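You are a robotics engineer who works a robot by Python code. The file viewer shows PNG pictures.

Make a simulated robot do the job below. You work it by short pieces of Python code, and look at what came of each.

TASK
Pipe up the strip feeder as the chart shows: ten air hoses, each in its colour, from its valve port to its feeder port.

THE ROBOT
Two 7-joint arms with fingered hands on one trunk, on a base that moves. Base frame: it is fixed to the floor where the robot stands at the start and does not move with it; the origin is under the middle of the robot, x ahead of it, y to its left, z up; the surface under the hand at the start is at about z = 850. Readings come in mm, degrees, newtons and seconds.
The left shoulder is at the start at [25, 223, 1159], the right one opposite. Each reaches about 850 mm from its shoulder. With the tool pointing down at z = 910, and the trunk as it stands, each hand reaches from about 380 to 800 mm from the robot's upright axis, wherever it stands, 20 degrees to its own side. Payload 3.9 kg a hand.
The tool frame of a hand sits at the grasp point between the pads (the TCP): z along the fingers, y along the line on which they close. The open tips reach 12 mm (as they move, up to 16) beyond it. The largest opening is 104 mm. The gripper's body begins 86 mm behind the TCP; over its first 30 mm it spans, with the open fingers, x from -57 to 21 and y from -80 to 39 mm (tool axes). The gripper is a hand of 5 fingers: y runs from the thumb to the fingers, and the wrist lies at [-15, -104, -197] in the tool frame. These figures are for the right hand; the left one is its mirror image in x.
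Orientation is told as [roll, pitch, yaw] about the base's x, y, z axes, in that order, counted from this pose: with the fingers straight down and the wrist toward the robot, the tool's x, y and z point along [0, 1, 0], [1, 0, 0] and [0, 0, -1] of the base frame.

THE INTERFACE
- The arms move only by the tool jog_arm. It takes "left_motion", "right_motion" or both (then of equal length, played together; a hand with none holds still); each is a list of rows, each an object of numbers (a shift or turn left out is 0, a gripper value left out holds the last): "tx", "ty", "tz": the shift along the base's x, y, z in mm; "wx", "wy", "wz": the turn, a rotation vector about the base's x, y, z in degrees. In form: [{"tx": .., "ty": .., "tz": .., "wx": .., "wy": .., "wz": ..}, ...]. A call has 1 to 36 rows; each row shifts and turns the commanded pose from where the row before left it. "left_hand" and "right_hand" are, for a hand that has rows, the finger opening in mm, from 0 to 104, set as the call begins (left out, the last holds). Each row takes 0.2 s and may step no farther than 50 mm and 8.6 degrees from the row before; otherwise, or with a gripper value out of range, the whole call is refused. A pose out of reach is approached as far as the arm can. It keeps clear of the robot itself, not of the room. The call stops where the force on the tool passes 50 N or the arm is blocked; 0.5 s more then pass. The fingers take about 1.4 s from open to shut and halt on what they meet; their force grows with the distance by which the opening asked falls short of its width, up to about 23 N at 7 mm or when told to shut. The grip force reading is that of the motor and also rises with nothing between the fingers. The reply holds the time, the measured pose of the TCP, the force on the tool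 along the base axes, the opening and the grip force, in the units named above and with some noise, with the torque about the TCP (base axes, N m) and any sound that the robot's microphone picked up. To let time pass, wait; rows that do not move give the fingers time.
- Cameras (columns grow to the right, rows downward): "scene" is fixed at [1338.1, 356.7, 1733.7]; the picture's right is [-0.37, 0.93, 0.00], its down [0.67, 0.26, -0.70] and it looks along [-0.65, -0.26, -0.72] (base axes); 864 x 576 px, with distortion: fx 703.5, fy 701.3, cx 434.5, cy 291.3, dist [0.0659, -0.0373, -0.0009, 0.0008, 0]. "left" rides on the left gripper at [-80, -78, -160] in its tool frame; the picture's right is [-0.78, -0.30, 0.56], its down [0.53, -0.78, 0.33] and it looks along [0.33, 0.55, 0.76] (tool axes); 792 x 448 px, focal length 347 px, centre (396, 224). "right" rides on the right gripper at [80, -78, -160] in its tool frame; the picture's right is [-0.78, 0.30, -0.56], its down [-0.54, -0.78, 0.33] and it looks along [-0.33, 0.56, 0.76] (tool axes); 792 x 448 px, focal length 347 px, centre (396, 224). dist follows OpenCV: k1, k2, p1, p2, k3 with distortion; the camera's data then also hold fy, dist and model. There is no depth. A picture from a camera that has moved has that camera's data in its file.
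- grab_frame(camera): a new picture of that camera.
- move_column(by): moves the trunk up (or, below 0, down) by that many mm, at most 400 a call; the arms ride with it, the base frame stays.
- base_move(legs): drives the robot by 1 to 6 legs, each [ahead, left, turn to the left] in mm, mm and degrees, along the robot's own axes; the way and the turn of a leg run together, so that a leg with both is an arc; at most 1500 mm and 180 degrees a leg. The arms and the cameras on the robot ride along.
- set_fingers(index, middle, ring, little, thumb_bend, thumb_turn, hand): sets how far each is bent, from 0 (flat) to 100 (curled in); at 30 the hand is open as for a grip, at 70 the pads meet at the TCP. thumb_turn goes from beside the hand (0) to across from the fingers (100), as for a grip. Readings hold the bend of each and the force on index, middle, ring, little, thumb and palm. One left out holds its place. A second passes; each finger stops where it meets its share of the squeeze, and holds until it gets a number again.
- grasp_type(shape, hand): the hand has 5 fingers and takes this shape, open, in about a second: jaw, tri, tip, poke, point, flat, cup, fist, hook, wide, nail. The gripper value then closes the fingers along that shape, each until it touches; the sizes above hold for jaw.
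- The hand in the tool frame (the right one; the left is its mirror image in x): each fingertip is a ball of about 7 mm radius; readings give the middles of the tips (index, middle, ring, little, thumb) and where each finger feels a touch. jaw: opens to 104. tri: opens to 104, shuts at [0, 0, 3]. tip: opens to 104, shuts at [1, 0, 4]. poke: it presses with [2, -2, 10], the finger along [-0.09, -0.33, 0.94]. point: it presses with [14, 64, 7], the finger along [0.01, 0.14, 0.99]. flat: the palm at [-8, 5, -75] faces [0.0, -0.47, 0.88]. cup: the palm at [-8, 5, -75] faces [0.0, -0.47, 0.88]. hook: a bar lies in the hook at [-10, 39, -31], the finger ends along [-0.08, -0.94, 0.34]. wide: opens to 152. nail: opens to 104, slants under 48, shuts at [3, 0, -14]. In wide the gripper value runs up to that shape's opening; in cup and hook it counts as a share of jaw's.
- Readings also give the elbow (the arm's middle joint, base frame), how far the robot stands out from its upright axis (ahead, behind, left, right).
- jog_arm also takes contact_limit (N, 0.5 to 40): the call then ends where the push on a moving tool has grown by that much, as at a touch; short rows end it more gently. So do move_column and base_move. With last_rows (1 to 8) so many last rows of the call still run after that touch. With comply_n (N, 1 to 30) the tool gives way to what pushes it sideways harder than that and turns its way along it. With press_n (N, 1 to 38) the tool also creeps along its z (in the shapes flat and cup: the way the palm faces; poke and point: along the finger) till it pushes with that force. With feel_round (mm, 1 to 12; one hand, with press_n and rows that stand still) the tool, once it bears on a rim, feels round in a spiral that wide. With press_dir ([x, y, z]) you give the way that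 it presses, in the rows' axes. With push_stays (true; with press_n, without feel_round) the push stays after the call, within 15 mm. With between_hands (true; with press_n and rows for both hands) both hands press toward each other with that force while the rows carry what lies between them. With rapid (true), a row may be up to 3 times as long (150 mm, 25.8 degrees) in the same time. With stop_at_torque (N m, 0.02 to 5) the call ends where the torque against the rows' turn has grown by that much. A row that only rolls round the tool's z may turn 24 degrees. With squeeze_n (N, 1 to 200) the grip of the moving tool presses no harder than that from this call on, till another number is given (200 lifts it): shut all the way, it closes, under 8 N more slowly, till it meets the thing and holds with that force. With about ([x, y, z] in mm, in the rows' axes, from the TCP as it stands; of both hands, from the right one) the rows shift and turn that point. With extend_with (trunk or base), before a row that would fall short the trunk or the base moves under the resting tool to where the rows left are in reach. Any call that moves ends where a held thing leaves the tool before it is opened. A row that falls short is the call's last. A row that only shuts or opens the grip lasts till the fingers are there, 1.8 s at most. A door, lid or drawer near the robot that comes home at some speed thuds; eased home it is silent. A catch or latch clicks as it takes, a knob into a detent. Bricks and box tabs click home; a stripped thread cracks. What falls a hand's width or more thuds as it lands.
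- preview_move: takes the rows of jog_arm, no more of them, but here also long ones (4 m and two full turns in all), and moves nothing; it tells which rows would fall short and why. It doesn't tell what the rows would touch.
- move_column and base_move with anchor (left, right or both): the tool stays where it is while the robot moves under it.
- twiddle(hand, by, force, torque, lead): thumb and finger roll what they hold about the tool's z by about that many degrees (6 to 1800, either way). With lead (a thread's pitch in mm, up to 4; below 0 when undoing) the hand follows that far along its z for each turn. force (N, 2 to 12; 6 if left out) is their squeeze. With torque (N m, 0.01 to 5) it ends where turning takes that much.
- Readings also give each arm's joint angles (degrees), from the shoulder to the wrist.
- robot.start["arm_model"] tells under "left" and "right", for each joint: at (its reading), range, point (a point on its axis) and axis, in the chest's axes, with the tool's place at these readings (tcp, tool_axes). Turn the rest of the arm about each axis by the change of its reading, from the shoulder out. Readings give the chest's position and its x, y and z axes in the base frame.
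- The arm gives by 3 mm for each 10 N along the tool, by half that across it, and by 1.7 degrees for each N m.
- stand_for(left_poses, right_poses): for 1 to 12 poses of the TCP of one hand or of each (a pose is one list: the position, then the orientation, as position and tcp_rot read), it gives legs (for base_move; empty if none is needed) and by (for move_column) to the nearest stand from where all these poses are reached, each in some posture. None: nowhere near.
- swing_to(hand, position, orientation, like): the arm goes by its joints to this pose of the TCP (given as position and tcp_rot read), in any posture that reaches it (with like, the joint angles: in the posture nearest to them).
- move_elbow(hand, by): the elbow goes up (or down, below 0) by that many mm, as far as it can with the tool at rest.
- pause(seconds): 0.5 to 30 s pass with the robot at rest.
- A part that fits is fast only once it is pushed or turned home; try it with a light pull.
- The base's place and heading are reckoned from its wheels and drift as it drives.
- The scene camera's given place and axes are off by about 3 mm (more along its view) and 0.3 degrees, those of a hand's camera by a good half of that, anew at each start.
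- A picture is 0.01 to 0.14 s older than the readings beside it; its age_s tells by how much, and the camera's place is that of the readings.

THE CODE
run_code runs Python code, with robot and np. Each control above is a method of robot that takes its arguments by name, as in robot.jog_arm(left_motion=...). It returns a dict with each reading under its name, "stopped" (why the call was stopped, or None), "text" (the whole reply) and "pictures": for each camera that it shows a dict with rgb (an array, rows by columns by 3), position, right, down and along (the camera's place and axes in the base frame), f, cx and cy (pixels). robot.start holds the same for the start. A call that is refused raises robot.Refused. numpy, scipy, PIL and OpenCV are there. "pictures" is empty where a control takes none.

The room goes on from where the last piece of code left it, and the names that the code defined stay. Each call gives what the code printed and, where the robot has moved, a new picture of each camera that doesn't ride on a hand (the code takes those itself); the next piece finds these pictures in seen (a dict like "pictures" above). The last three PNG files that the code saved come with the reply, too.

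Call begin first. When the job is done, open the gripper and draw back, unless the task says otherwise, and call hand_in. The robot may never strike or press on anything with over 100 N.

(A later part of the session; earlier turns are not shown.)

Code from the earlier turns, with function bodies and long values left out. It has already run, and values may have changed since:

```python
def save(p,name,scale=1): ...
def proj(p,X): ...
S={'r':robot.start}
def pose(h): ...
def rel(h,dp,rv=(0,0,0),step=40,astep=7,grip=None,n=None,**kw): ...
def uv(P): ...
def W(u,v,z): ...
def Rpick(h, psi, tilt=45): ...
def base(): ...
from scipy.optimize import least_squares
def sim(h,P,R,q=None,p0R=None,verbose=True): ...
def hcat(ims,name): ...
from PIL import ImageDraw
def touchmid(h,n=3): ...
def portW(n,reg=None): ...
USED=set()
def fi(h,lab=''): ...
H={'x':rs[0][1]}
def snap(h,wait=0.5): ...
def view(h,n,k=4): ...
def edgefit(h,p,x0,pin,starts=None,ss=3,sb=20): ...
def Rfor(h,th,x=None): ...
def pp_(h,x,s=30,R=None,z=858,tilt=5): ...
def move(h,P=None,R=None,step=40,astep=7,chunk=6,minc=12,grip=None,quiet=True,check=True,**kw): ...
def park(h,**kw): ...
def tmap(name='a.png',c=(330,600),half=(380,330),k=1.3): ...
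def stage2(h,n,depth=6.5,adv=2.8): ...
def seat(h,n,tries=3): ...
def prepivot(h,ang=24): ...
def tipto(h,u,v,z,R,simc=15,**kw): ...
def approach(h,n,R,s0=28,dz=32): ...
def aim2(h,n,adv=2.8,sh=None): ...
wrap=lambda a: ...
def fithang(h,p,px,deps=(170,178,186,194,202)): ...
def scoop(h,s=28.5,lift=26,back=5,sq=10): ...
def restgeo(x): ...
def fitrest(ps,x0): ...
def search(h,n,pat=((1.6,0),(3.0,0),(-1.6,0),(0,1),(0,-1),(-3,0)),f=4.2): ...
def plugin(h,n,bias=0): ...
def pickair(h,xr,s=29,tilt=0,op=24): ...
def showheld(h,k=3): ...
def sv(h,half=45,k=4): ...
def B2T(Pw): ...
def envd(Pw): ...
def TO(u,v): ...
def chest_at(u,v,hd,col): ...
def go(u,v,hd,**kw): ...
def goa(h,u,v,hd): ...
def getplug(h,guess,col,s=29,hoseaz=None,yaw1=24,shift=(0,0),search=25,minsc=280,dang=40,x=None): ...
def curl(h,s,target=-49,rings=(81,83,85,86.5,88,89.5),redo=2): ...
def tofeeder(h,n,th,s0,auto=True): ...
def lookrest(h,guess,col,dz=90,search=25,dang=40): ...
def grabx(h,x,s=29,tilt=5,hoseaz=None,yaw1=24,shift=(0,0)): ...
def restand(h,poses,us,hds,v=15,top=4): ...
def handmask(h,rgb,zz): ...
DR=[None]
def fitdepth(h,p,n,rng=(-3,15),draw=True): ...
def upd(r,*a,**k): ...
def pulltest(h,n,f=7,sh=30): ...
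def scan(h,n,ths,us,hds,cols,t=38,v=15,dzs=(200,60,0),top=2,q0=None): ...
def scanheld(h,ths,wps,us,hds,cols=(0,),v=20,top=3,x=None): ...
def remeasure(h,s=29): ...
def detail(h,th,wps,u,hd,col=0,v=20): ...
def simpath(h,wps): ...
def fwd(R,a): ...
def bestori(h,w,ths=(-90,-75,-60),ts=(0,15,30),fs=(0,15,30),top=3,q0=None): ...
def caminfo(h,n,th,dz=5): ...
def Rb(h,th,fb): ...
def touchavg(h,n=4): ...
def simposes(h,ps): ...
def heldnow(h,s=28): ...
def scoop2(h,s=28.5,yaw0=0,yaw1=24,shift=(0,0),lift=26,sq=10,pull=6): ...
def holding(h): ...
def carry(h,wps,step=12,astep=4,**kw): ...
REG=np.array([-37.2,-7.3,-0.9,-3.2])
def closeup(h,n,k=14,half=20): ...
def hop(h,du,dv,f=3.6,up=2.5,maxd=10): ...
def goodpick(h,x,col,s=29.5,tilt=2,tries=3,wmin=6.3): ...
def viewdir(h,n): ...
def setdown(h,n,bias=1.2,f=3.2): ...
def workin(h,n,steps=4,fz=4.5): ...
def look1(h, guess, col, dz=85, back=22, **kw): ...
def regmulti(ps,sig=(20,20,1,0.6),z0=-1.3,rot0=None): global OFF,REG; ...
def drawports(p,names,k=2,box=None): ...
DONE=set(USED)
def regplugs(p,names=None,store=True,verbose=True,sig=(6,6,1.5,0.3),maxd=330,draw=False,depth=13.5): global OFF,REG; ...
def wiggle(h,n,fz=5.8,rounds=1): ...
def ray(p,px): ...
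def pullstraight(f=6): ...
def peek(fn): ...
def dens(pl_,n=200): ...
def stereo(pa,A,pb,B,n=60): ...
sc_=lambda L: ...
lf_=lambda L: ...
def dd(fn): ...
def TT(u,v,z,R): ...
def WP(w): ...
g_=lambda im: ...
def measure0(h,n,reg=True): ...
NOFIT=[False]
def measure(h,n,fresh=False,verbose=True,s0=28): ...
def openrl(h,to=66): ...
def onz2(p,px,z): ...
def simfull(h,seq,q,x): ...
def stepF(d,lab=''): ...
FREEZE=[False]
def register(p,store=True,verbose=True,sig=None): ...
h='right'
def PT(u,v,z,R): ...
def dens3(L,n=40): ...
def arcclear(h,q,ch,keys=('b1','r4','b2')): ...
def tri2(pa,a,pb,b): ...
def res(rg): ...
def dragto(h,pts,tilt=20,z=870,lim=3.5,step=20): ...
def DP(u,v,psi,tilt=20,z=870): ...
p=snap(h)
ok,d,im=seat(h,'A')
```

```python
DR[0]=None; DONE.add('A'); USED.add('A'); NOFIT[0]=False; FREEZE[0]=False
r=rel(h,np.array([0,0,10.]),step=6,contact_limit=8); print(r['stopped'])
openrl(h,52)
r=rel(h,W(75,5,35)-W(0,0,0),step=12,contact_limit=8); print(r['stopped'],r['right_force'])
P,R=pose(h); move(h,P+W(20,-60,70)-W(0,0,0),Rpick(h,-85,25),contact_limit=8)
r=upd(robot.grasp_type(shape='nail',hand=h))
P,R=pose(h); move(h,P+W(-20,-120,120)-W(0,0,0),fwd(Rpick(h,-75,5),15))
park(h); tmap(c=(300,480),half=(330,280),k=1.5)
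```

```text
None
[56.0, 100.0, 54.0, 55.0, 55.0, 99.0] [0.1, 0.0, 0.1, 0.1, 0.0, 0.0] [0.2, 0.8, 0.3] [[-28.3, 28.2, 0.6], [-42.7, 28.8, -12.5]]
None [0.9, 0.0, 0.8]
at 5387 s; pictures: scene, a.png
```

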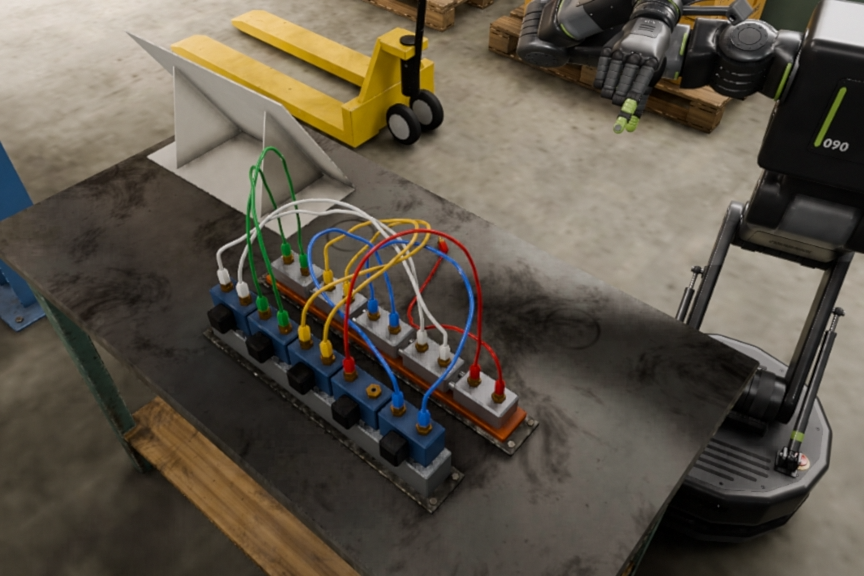

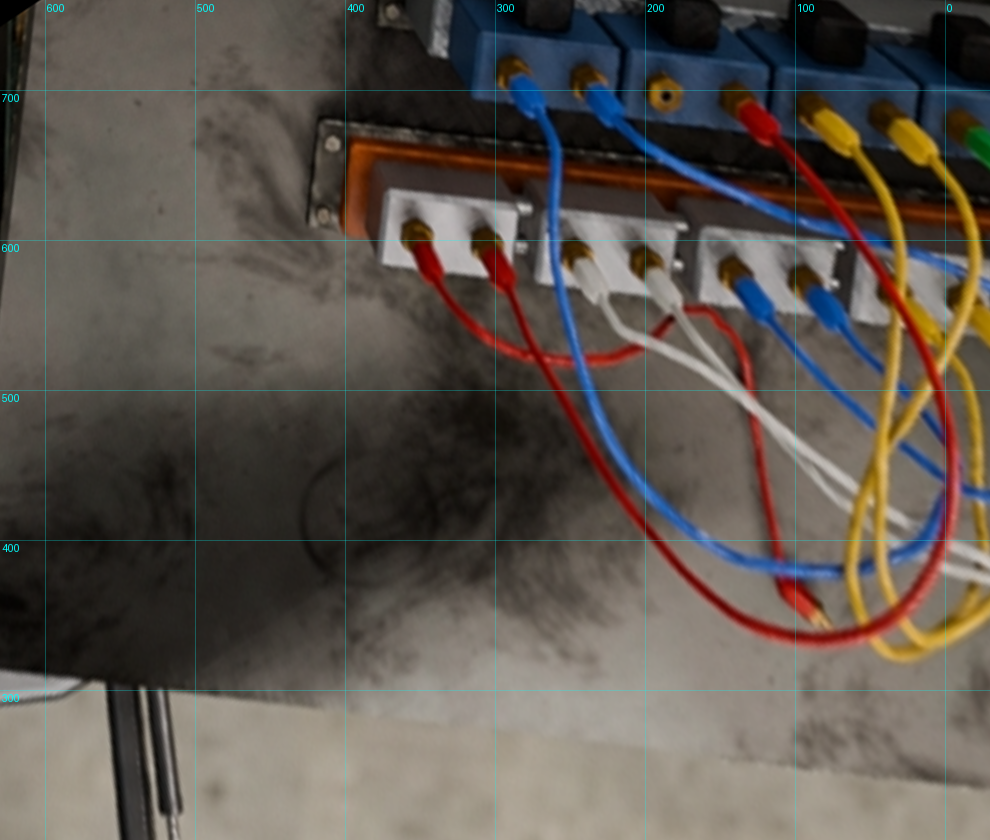

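```python
h='left'
go(210,-190,-30)
r=S['r']
try:
    r=upd(robot.swing_to(hand='left',position=r['left_position'],orientation=r['left_tcp_rot'],like=[100,88,-55,135,72,-75,48.5])); print(r['stopped'],r['left_joint angles'])
except Exception as e: print('refused',e)
g=np.array([77,342,-135.])
Pp,Rp=pp_(h,g,29.5,tilt=2)
print(sim(h,Pp+np.array([0,0,200]),Rp))
move(h,Pp+np.array([0,0,200]),Rp)
p=snap(h); im=drawports(p,['5','6','7','8','9','10','E','F','G','H','J','K'],k=2)
d_=ImageDraw.Draw(im); u_=proj(p,W(77,342,857))[0]*2; d_.ellipse([u_[0]-4,u_[1]-4,u_[0]+4,u_[1]+4],fill=(0,255,255)); im.save('b.png')
```

```text
drive clearance (118, 'left', 'tcp', 'press') (255, 'right', 'tcp', 'chart')
base u,v [ 236.  -227.2] head -55.2
None [58.0, 87.7, -11.2, 134.7, 71.4, -75.3, 47.8]
sim err 0 marg 15 (197, 'elbow', 'table') [ 77.  47. -52.  99.  59. -88.  33.]
(array([ 77.3,  46.9, -52.3,  99. ,  59.3, -87.8,  32.7]), np.float64(2.5421149729252077e-13), (197, 'elbow', 'table'))
at 5401 s; pictures: scene, b.png
```

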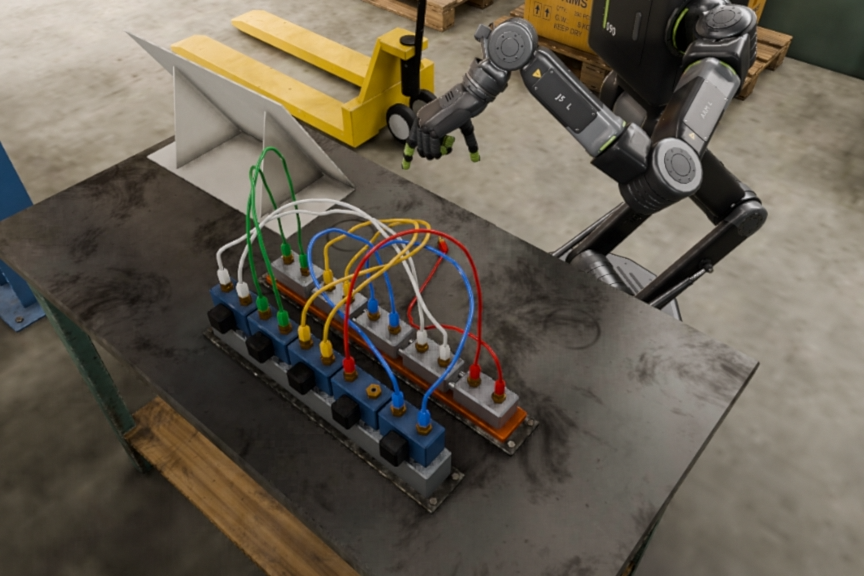

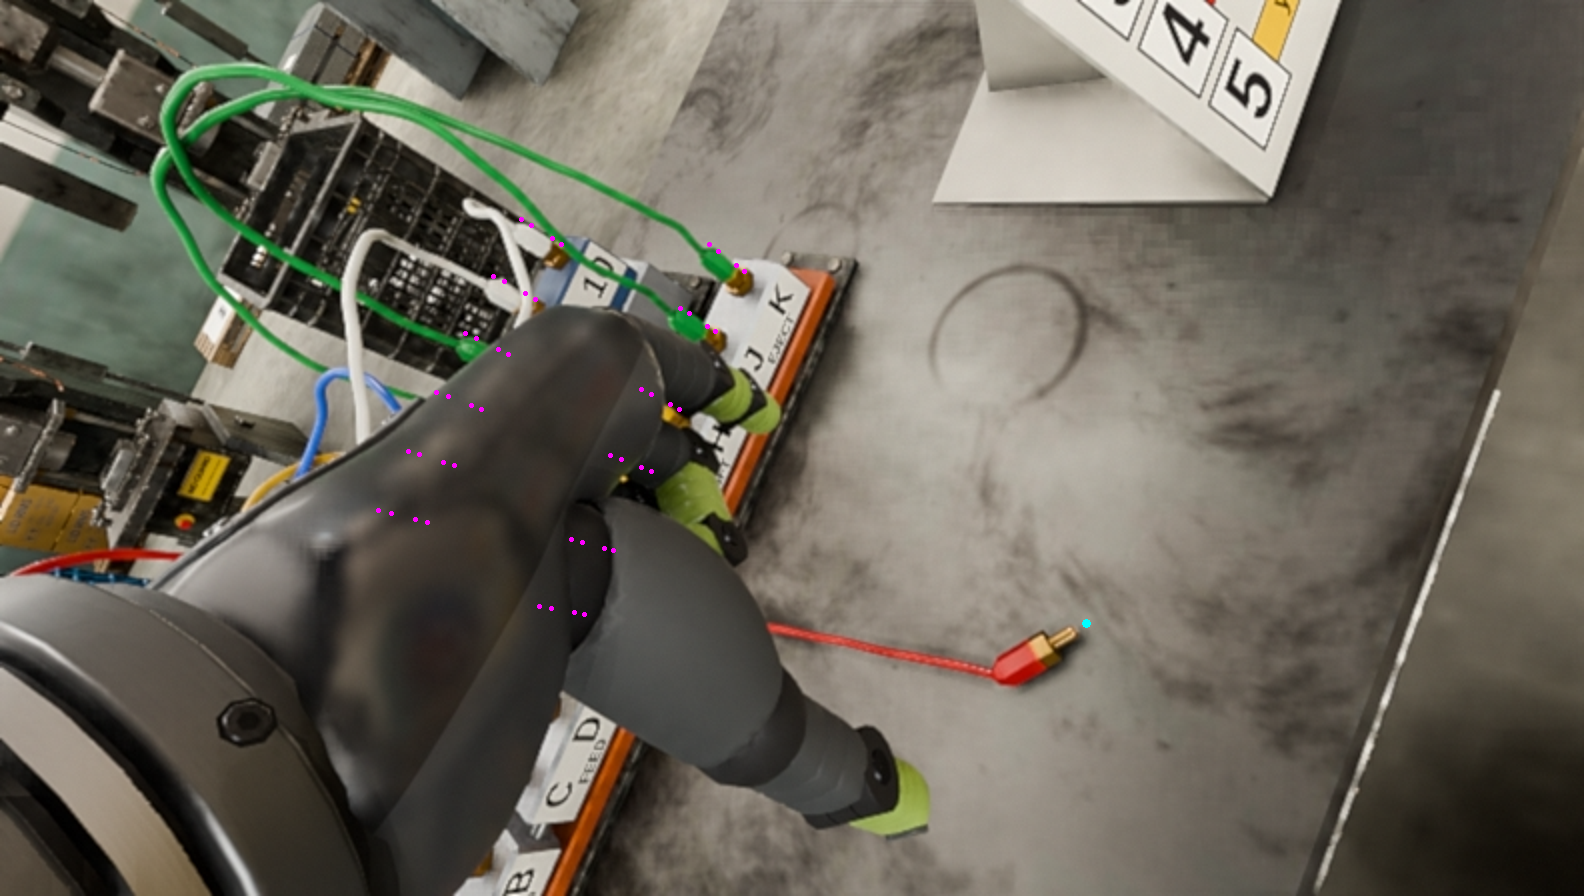

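```python
print(regplugs(p,sig=(10,10,1.2,0.6),maxd=450))
r=upd(robot.move_elbow(hand=h,by=120)); print(r['left_joint angles'])
Xp=uv(onz2(p,(1075/2,631/2),856)); Xq=uv(onz2(p,(996/2,672/2),857)); Xh=uv(onz2(p,(860/2,645/2),853))
psi=np.degrees(np.arctan2(*(Xp-Xq)[:2])); haz=np.degrees(np.arctan2(*(Xh-Xq)[:2])); print(Xp,psi,haz)
g=np.array([Xp[0],Xp[1],psi])
x,xr=lookrest(h,g,'red')
ok,x=goodpick(h,(x+xr[:3])/2,'red',tilt=2)
print(ok,x,wrap(haz-(x[2]+180)),B2T(pose(h)[0]))
```

```text
regplugs [-86.6 -33.6  -1.3  -6.9] {'B': 13, 'C': 12, 'D': 11, 'E': 18, 'F': 55, 'G': 48} {}
[-86.6 -33.6  -1.3  -6.9]
[104.9, 53.1, -89.2, 99.9, 73.4, -71.1, 40.9]
[ 81.7 346.1 856. ] -133.82057618786305 10.285581778935558
[(218, [81.0, 347.0, -129.0, 12.0, 48.0]), (218, [81.0, 347.0, -129.0, 12.0, 48.0]), (218, [81.0, 347.0, -129.0, 12.0, 48.0])]
flat [  80.9  346.1 -132.2] 701 rest [  80.7  347.3 -128.7   12.3   48. ]
  idx [ -4.3   9.9 -12.8] mid [  7.6  -2.3 -58.3] thumb [ -2.7 -13.  -14.5] touch [[-2.9, 5.4, -12.2], None, None, None, [-2.8, -8.8, -11.5]] ff [20.0, 0.1, 0.0, 0.0, 22.5, 0.0] w 6.2 F [-0.7, 0.4, 0.2] pos [105.9 364.7 852.6]
w 6.2 pin [ -3.2  -1.8 -12.1]
STOPPED: stopped in row 4 (left hand): the force on the tool changed by as much as was asked; the commanded pose now lies on the row's line, as far along as the tool got
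[(220, [78.0, 349.0, -122.0, 12.0, -13.0]), (220, [78.0, 349.0, -122.0, 12.0, -13.0]), (220, [78.0, 349.0, -122.0, 12.0, -13.0])]
flat [  78.   347.7 -125.8] 692 rest [  78.1  349.2 -122.    12.   -13.1]
  idx [ -2.7   8.8 -13.1] mid [  7.9  -1.8 -58.2] thumb [ -3.3 -12.9 -15.4] touch [[-2.2, 5.3, -11.2], None, None, None, [-1.8, -9.2, -11.2]] ff [20.3, 0.0, 0.1, 0.0, 21.7, 0.0] w 6.4 F [0.6, -0.4, -0.9] pos [105.8 365.2 851.6]
w 6.4 pin [ -1.8  -2.1 -10.8]
True [  78.1  349.2 -122. ] -47.71316954798118 [156.6 405.5 852.6]
at 5447 s; pictures: scene, a.png
```

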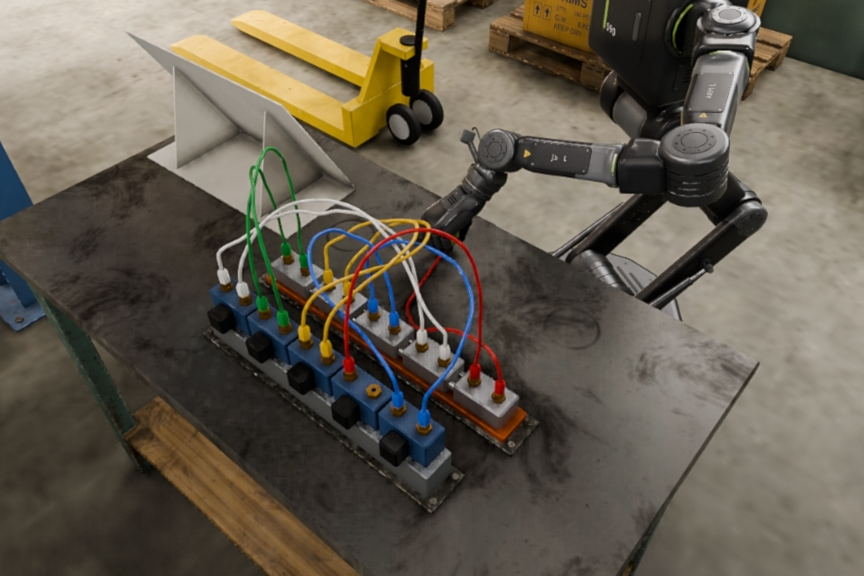

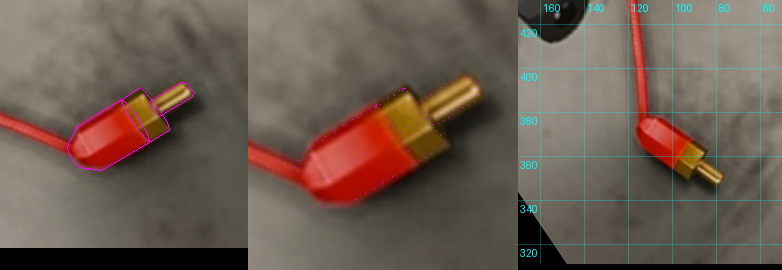

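```python
r=rel(h,W(-40,-8,2)-W(0,0,0),step=10,contact_limit=2.5); print(r['stopped'],r['left_force'])
r=rel(h,W(-40,-2,0)-W(0,0,0),step=8,contact_limit=2.5); print(r['stopped'],r['left_force'],r['left_finger forces'],r['left_gripper_width'])
print(B2T(pose(h)[0])); p=snap(h); pin=touchmid(h,3)[0]; print(pin)
rs=edgefit(h,p,np.r_[0,0,0,29.5],pin,starts=[np.r_[pin,29.5,t_,0,ro] for t_ in (-90,-78) for ro in (0,30)]); print(rs[0])
H['x']=rs[0][1]; H['p']=p; H['pin']=pin
hcat([g_(view(h,'3',k=5)[0]),sv(h,half=55,k=5)],'b.png'); tmap(c=(200,480),half=(260,220),k=2)
```

```text
None [0.2, 0.0, -0.4]
None [-0.2, 0.7, 0.0] [20.6, 0.0, 0.0, 0.1, 21.9, 0.1] 6.4
[ 75.4 404.2 854.3]
[ -2.  -2. -11.]
(np.float64(-189.90616188934092), array([ -2.2,  -1.6, -10.9,  29.9, -84.6,   3.4,  59.4]))
at 5459 s; pictures: scene, b.png, a.png
```

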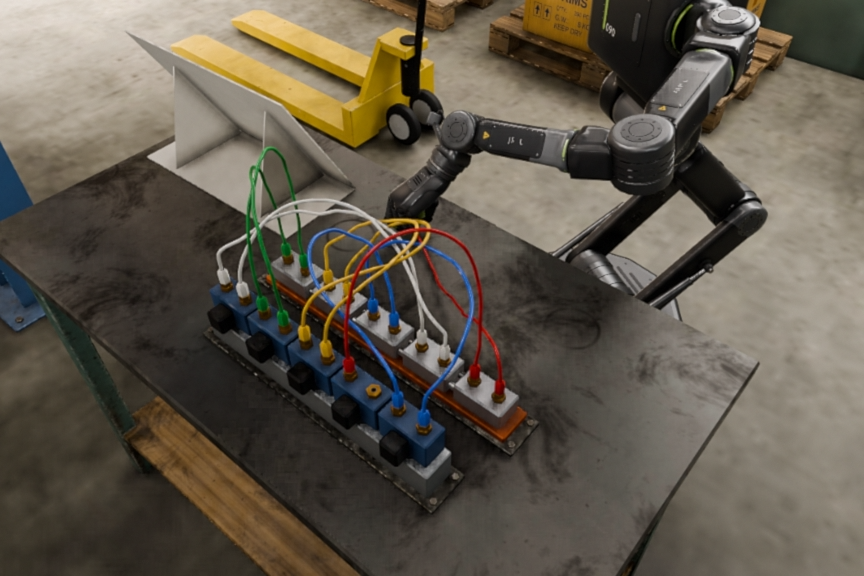

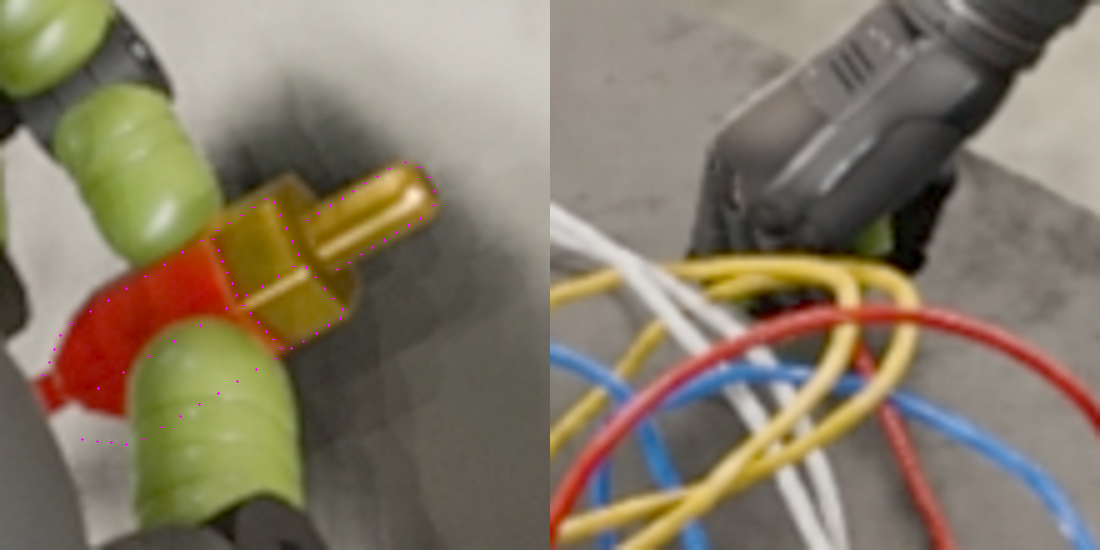

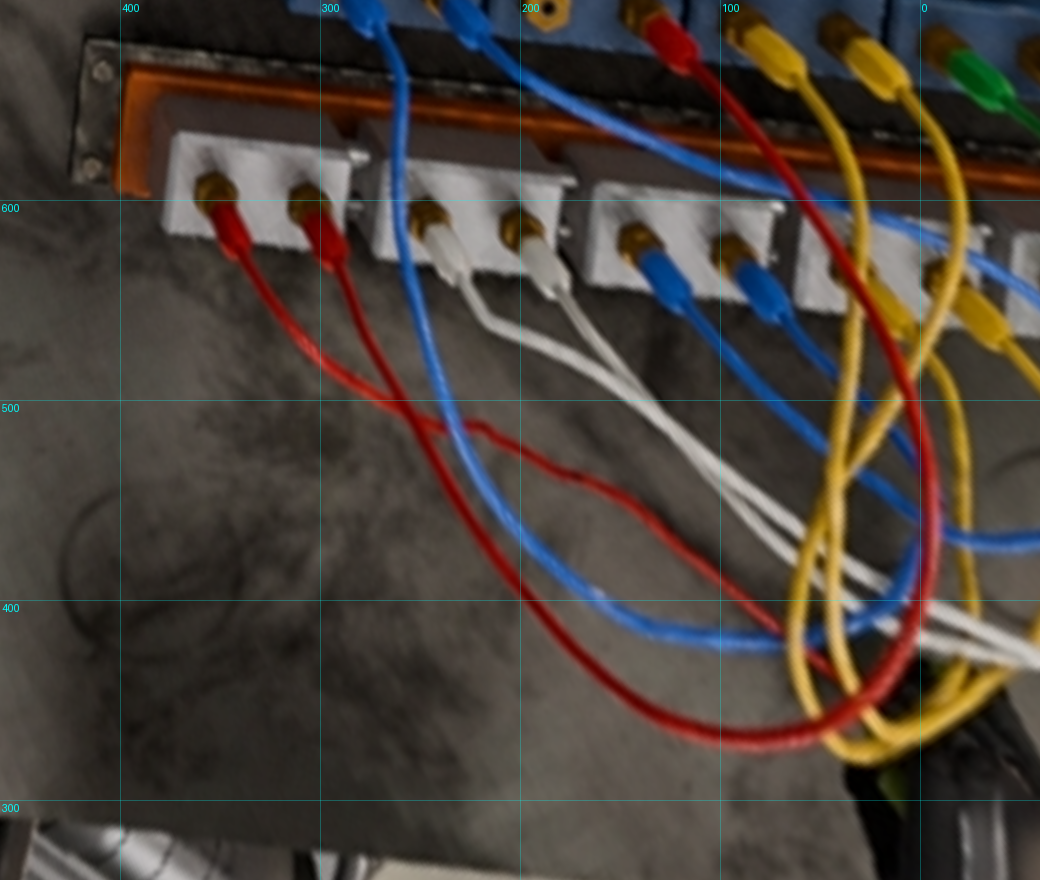

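```python
ok=scoop2(h,29.5,yaw0=-9,pull=3)
print(ok,H['x'],S['r']['left_finger forces'],S['r']['left_bend'])
hcat([H['sv'],sv(h,k=4),showheld(h)],'a.png')
```

```text
held [-3.0, 3.0, -7.0, 29.0, -64.0, 7.0, 57.0] 194 [73.0, 100.0, 78.0, 60.0, 50.0, 100.0] [10.4, 0.1, 0.1, 0.1, 11.9, 0.0] [[24.6, -7.7, -14.4], [43.9, 22.6, -12.5]]
held [-3.0, 0.0, -7.0, 28.0, -50.0, 6.0, 58.0] 215 [74.0, 100.0, 79.0, 79.0, 50.0, 100.0] [9.1, 0.0, 0.0, 0.1, 10.5, 0.0] [[25.3, -9.8, -17.7], [35.8, -6.8, -24.5]]
 ring 81.5 [80.0, 81.0] ff 9.4 10.5 x [-3.0, 0.0, -7.0, 28.0, -50.0, 5.0, 58.0] 213
True [ -3.2   0.5  -7.2  28.2 -49.9   4.6  58.4] [9.3, 0.1, 0.0, 0.0, 10.4, 0.0] [74.0, 100.0, 80.0, 81.0, 50.0, 100.0]
at 5491 s; pictures: scene, a.png
```

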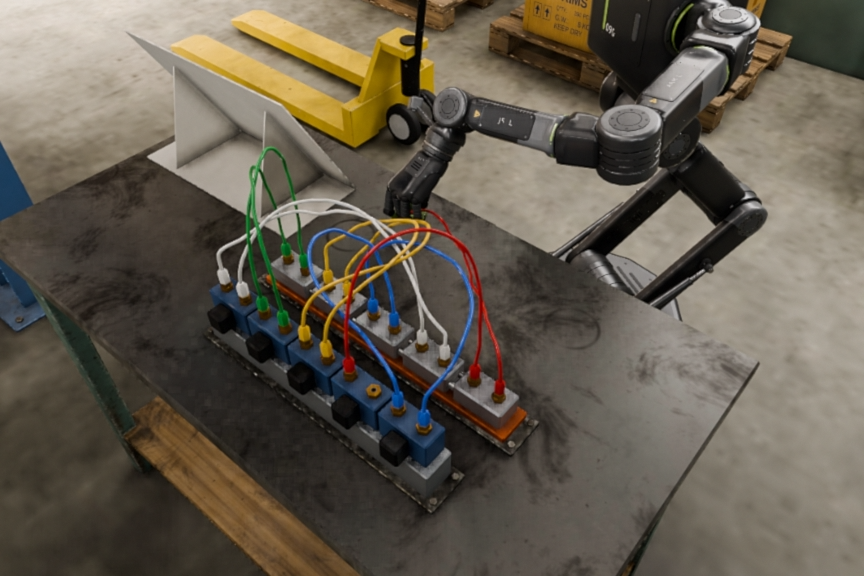

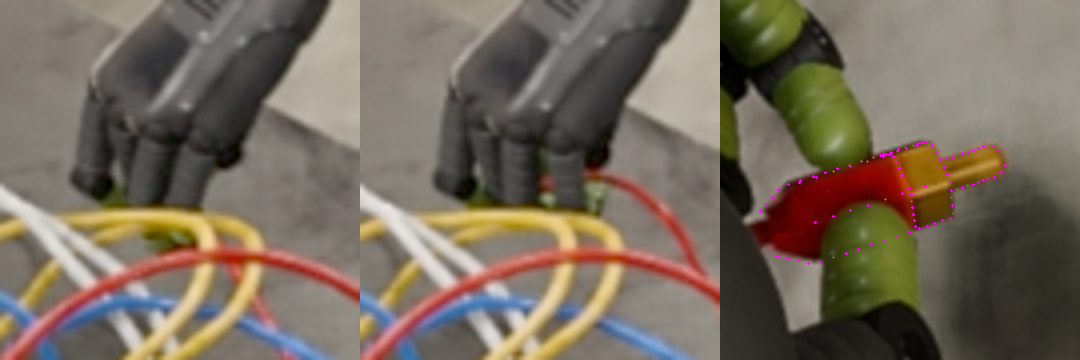

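```python
wps=[TT(120,405,900,Rpick(h,48,8)),TT(190,400,965,Rpick(h,75,18)),TT(270,420,1020,fwd(Rpick(h,88,25),8))]
simpath(h,wps)
ok=carry(h,wps); print(ok,S['r']['left_joint angles'])
heldnow(h,28)
ok=curl(h,28,target=-46,rings=(82,83.5)); print(ok,H['x'])
hcat([sv(h,k=4),showheld(h)],'a.png')
```

```text
[ 70. 360. 900.] sim err 0 marg 44 (111, 'palm', 'table') [ 89.  50. -91.  99.  53. -66.  50.]
[140. 364. 965.] sim err 0 marg 18 (164, 'palm', 'table') [ 98.  49. -92. 105.  54. -97.  69.]
[ 217.  393. 1020.] sim err 0 marg 6 (222, 'palm', 'table') [ 110.   53. -101.  108.   52. -109.   74.]
[ 70. 360. 900.] ff 9.3 10.1 gap 21.9 (130, 'palm', 'table')
[140. 364. 965.] ff 9.4 10.1 gap 24.4 (199, 'palm', 'table')
[ 217.  393. 1020.] ff 9.4 10.1 gap 24.4 (246, 'palm', 'table')
True [106.3, 52.6, -97.3, 107.8, 50.4, -110.2, 73.1]
held [-3.0, 0.0, -7.0, 29.0, -49.0, 4.0, 1.0] 213 [74.0, 100.0, 80.0, 81.0, 50.0, 100.0] [9.4, 0.0, 0.1, 0.1, 10.1, 0.1] [[24.7, -10.6, -21.4], [34.4, -9.0, -29.5]]
 ring 82 [81.0, 82.0] ff 9.6 10.5 x [-3.0, 0.0, -7.0, 29.0, -47.0, 5.0, 0.0] 214
 ring 83.5 [82.0, 83.0] ff 9.9 10.3 x [-3.0, 0.0, -8.0, 29.0, -45.0, 4.0, 3.0] 212
True [ -3.1   0.3  -8.1  28.8 -45.5   4.    3.4]
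at 5513 s; pictures: scene, a.png
```

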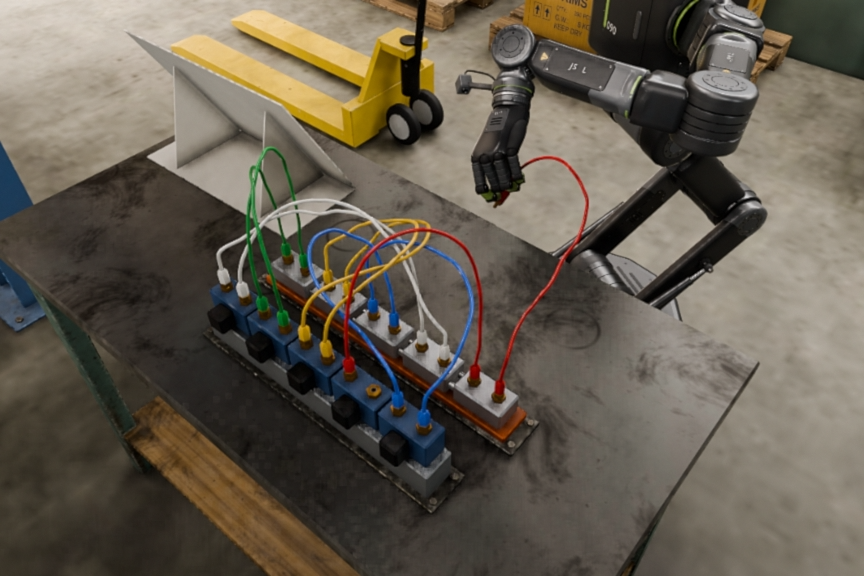

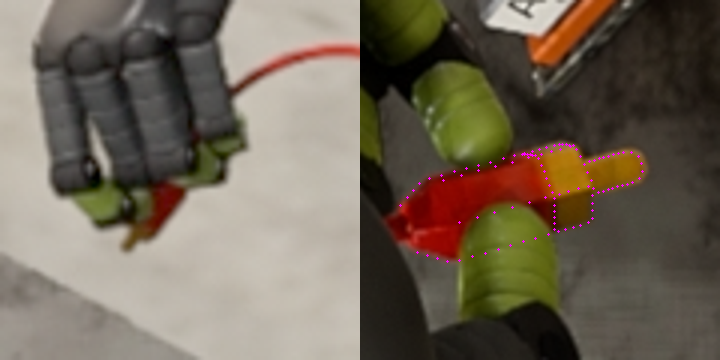

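```python
r=upd(robot.move_column(by=100)); print(r['stopped'],B2T(pose(h)[0]),holding(h))
wps=[TT(390,550,1175,fwd(Rpick(h,87,25),10))]
simpath(h,wps); ok=carry(h,wps); print(ok,S['r']['left_joint angles'])
goa(h,190,-130,-52); print(holding(h),S['r']['left_joint angles'],B2T(pose(h)[0]),S['r']['stopped'])
wps=[TT(440,680,1178,fwd(Rpick(h,97,28),10))]
simpath(h,wps); ok=carry(h,wps,contact_limit=6); print(ok,S['r']['left_joint angles'])
p=snap(h); print(regplugs(p,sig=(15,15,1.2,0.6),maxd=450,store=False)); drawports(p,['1','2','3','4','5','6','A','B','C','D'],k=2).save('b.png')
```

```text
None [ 286.5  411.  1138.6] True
[ 320.  537. 1175.] sim err 0 marg 8 (314, 'cam', 'chart') [100.  59. -85.  80.  41. -91.  41.]
[ 320.  537. 1175.] ff 9.9 10.2 gap 24.4 (352, 'palm', 'feeder')
True [94.1, 58.8, -76.9, 80.8, 37.2, -93.6, 39.9]
base u,v [ 194.1 -160.2] head -76.8
True [95.3, 104.8, -73.0, 114.2, 43.1, -103.9, 42.4] [ 412.   540.9 1196. ] None
[ 354.  672. 1178.] sim err 0 marg 17 (302, 'palm', 'valves') [ 90.  89. -69.  76.  33. -93.  33.]
[ 354.  672. 1178.] ff 9.7 9.9 gap 24.4 (304, 'palm', 'valves')
True [91.2, 89.5, -70.3, 77.2, 32.8, -93.4, 33.6]
regplugs [-81.1 -37.1  -1.7  -8.1] {'1': 62, '2': 71, 'A': 146, 'B': 213} {}
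[-81.1 -37.1  -1.7  -8.1]
at 5537 s; pictures: scene, b.png
```

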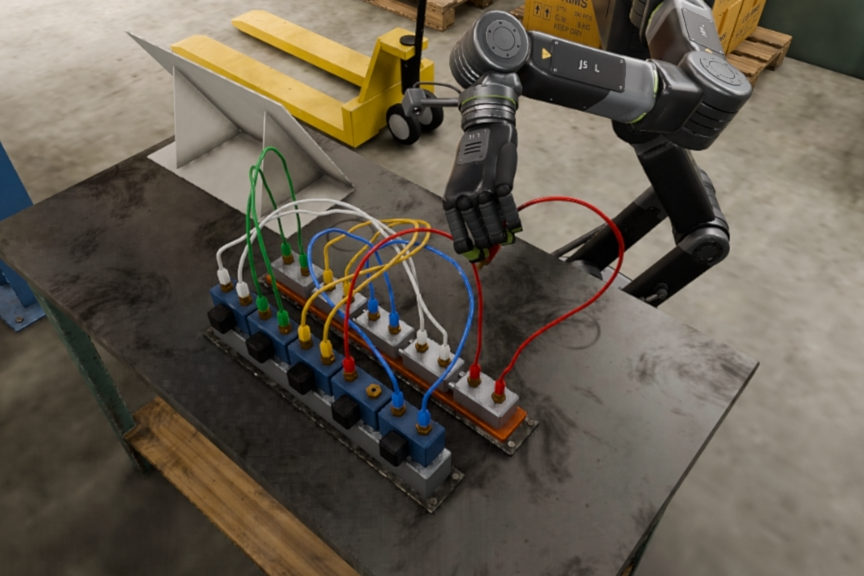

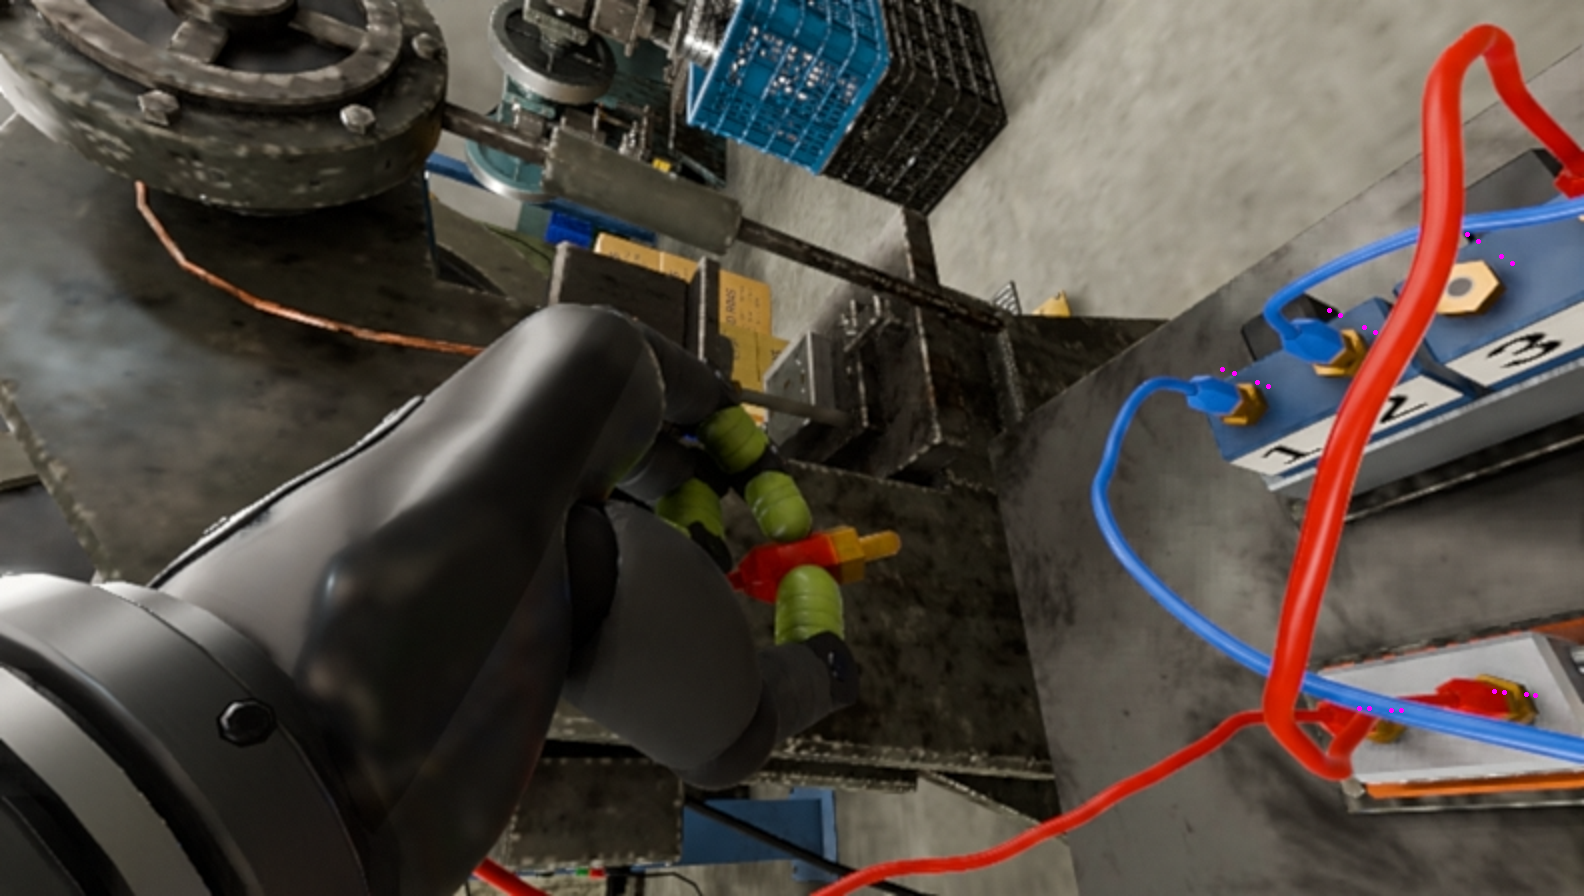

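```python
def regclick(p,cl,k=2,store=True):
    r0=REG.copy()
    def res(rg):
        reg=np.array([rg[0],rg[1],-1.0,rg[2]])
        return np.r_[np.concatenate([proj(p,portW(n,reg))[0]-np.array(px)/k for n,px in cl.items()]),(rg[2]-r0[3])*1.0]
    o=least_squares(res,[r0[0],r0[1],r0[3]]); print('regclick',o.x,np.round(o.fun,1))
    if store: REG[:]=[o.x[0],o.x[1],-1.0,o.x[2]]
regclick(p,{'3':(1461,287),'1':(1247,403),'2':(1344,353),'A':(1381,724),'B':(1514,699)})
print(regplugs(p,sig=(3,3,1.0,0.4),maxd=450))
b=base(); print('base true',B2T(np.array([b[0],b[1],0.])),B2T(pose(h)[0]))
goa(h,160,-40,-68); print(holding(h),S['r']['left_joint angles'],B2T(pose(h)[0]),S['r']['stopped'])
wps=[TT(425,785,1175,fwd(Rpick(h,112,30),10))]
simpath(h,wps); ok=carry(h,wps,contact_limit=6); print(ok,S['r']['left_joint angles'])
save(snap(h),'b.png')
```

```text
regclick [-77.1 -27.7  -4.7] [ 2.5 -1.3 -2.5  0.9 -1.4 -0.7  1.5 -1.1 -1.5  2.   2.2]
regplugs [-76.3 -25.3  -1.3  -4.1] {'1': 167, '2': 183, 'A': 155, 'B': 208} {'3': [-0.0, -0.6]}
[-76.3 -25.3  -1.3  -4.1]
base true [ 210.2 -135.6    1.3] [ 443.1  673.9 1199.6]
base u,v [145.8 -68.2] head -89.9
True [95.6, 128.6, -70.6, 104.7, 39.2, -98.1, 32.5] [ 447.6  672.6 1199.8] None
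[ 342.  774. 1175.] sim err 0 marg 18 (279, 'palm', 'valves') [ 83. 108. -65.  71.  34. -96.  38.]
[ 342.  774. 1175.] ff 9.5 10.0 gap 24.4 (281, 'palm', 'valves')
True [89.1, 107.6, -67.6, 71.8, 31.0, -97.1, 36.5]
at 5551 s; pictures: scene, b.png
```

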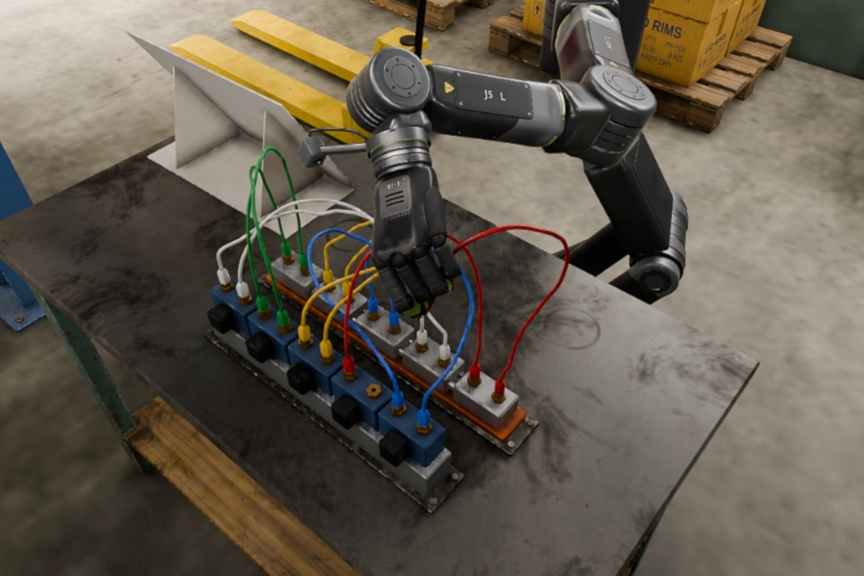

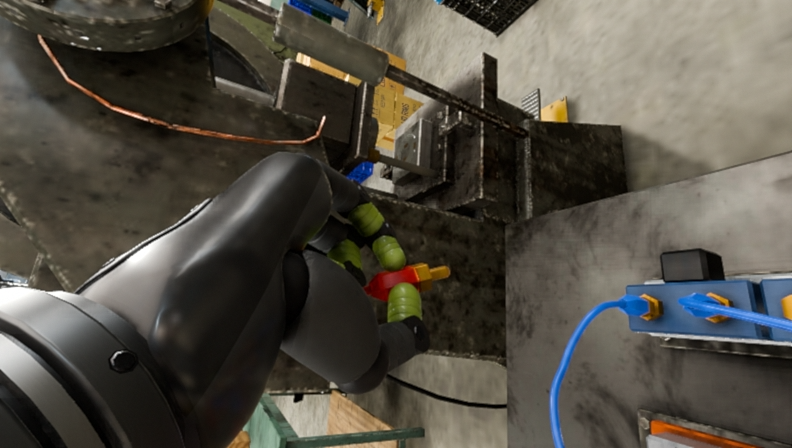

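```python
goa(h,140,20,-76); print(holding(h),S['r']['left_joint angles'],B2T(pose(h)[0]),S['r']['stopped'])
r=upd(robot.move_elbow(hand=h,by=110)); print(r['stopped'],r['left_joint angles'],B2T(np.array(r['left_elbow'])),holding(h))
wps=[TT(385,820,1165,fwd(Rfor(h,130),8)),TT(350,820,1155,fwd(Rfor(h,133),8))]
simpath(h,wps)
ok=carry(h,wps,contact_limit=6); print(ok,S['r']['left_joint angles'],B2T(np.array(S['r']['left_elbow'])))
p=snap(h); print(B2T(p['position'])); print(regplugs(p,sig=(12,12,1.2,0.8),maxd=400))
drawports(p,['1','2','3','4','5','6','7','A','B','C'],k=2).save('b.png')
```

```text
base u,v [116.4 -12.8] head -97.7
True [93.4, 131.3, -69.9, 88.4, 33.7, -99.9, 35.5] [ 443.2  768.6 1197.5] None
None [66.7, 137.7, -72.9, 88.5, 55.0, -85.0, 50.8] [ 443.7  410.3 1350.3] True
[ 300.  806. 1165.] sim err 0 marg 14 (260, 'cam', 'valves') [  36.  111.  -55.   50.   60. -101.   46.]
[ 265.  803. 1155.] sim err 0 marg 13 (252, 'cam', 'valves') [  22.  110.  -46.   48.   67. -102.   51.]
[ 300.  806. 1165.] ff 9.5 9.7 gap 24.4 (259, 'cam', 'valves')
[ 265.  803. 1155.] ff 9.5 9.7 gap 24.4 (254, 'cam', 'valves')
True [40.8, 105.2, -46.8, 49.1, 49.3, -109.1, 47.0] [ 300.8  535.2 1316.4]
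[ 184.5  875.6 1249.4]
regplugs [-68.4 -31.8  -1.1  -5.9] {'1': 197, '2': 187, '4': 228, 'A': 214, 'B': 174, 'C': 169} {'3': [-0.4, 0.2]}
[-68.4 -31.8  -1.1  -5.9]
at 5566 s; pictures: scene, b.png
```

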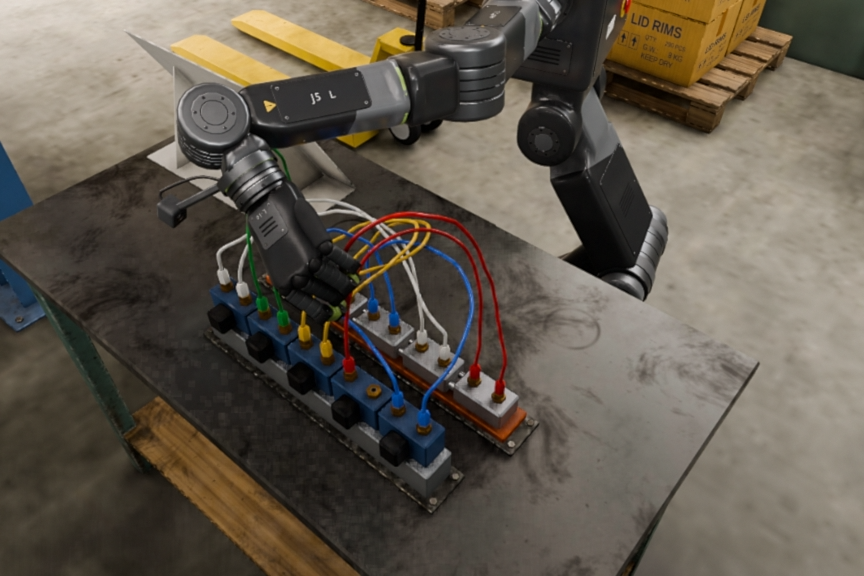

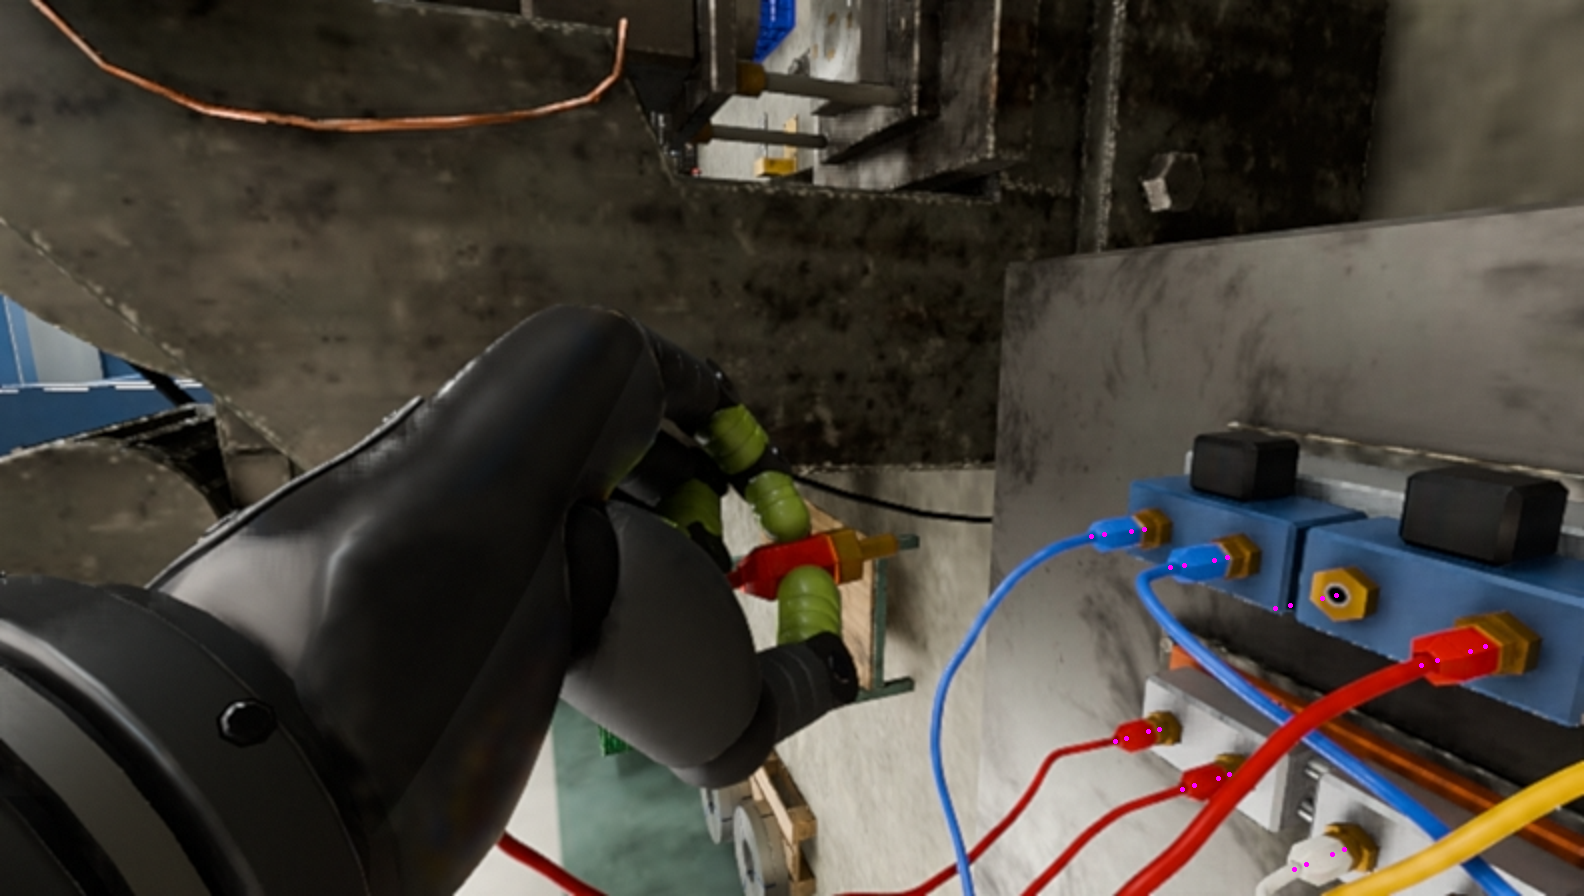

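```python
r=upd(robot.move_elbow(hand=h,by=50)); print(r['left_joint angles'])
r=upd(robot.move_column(by=-95,contact_limit=8)); print(r['stopped'],r['left_force'],holding(h),r['left_joint angles'])
r=upd(robot.move_elbow(hand=h,by=50)); print(r['stopped'],r['left_joint angles'],B2T(np.array(r['left_elbow'])),holding(h))
p=snap(h); print(register(p,sig=(6,6,1.2,0.5))); heldnow(h,28.5)
Rv=Rfor(h,139)
wps=[TT(342,812,1012,Rv)]
simpath(h,wps+[TT(339.6,781,975,Rfor(h,134))])
ok=carry(h,wps,step=8,contact_limit=7); print(ok,S['r']['left_joint angles'],S['r']['left_force'])
p=snap(h); save(p,'b.png'); print(B2T(p['position'])); heldnow(h,28.5)
```

```text
[17.2, 112.2, -48.2, 49.1, 74.0, -99.4, 52.4]
None [-0.2, -0.2, -0.7] True [39.8, 108.8, -50.7, 50.2, 57.2, -105.6, 48.6]
None [19.0, 114.9, -53.4, 50.0, 79.6, -95.9, 52.3] [ 256.   534.5 1279.6] True
register: only ['3']
None
held [-3.0, 1.0, -7.0, 29.0, -42.0, 3.0, 1.0] 203 [74.0, 100.0, 82.0, 83.0, 50.0, 100.0] [9.3, 0.1, 0.0, 0.1, 9.5, 0.0] [[23.1, -14.1, -25.1], [33.1, -11.9, -33.4]]
[ 262.  791. 1012.] sim err 0 marg 18 (115, 'palm', 'valves') [  9. 108. -49.  39.  87. -97.  50.]
[262. 760. 975.] sim err 0 marg 22 (72, 'cam', 'valves') [ 16. 115. -65.  62.  93. -88.  62.]
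[ 262.  791. 1012.] ff 9.4 9.5 gap 24.4 (117, 'palm', 'valves')
True [15.6, 106.6, -48.8, 40.1, 80.0, -100.2, 50.5] [-0.1, 0.5, -0.5]
[ 189.7  900.1 1108.9]
held [-3.0, 1.0, -7.0, 29.0, -42.0, 3.0, 60.0] 216 [74.0, 100.0, 82.0, 83.0, 50.0, 100.0] [9.5, 0.1, 0.0, 0.1, 9.5, 0.0] [[23.1, -14.1, -25.1], [33.1, -11.9, -33.4]]
at 5585 s; pictures: scene, b.png
```

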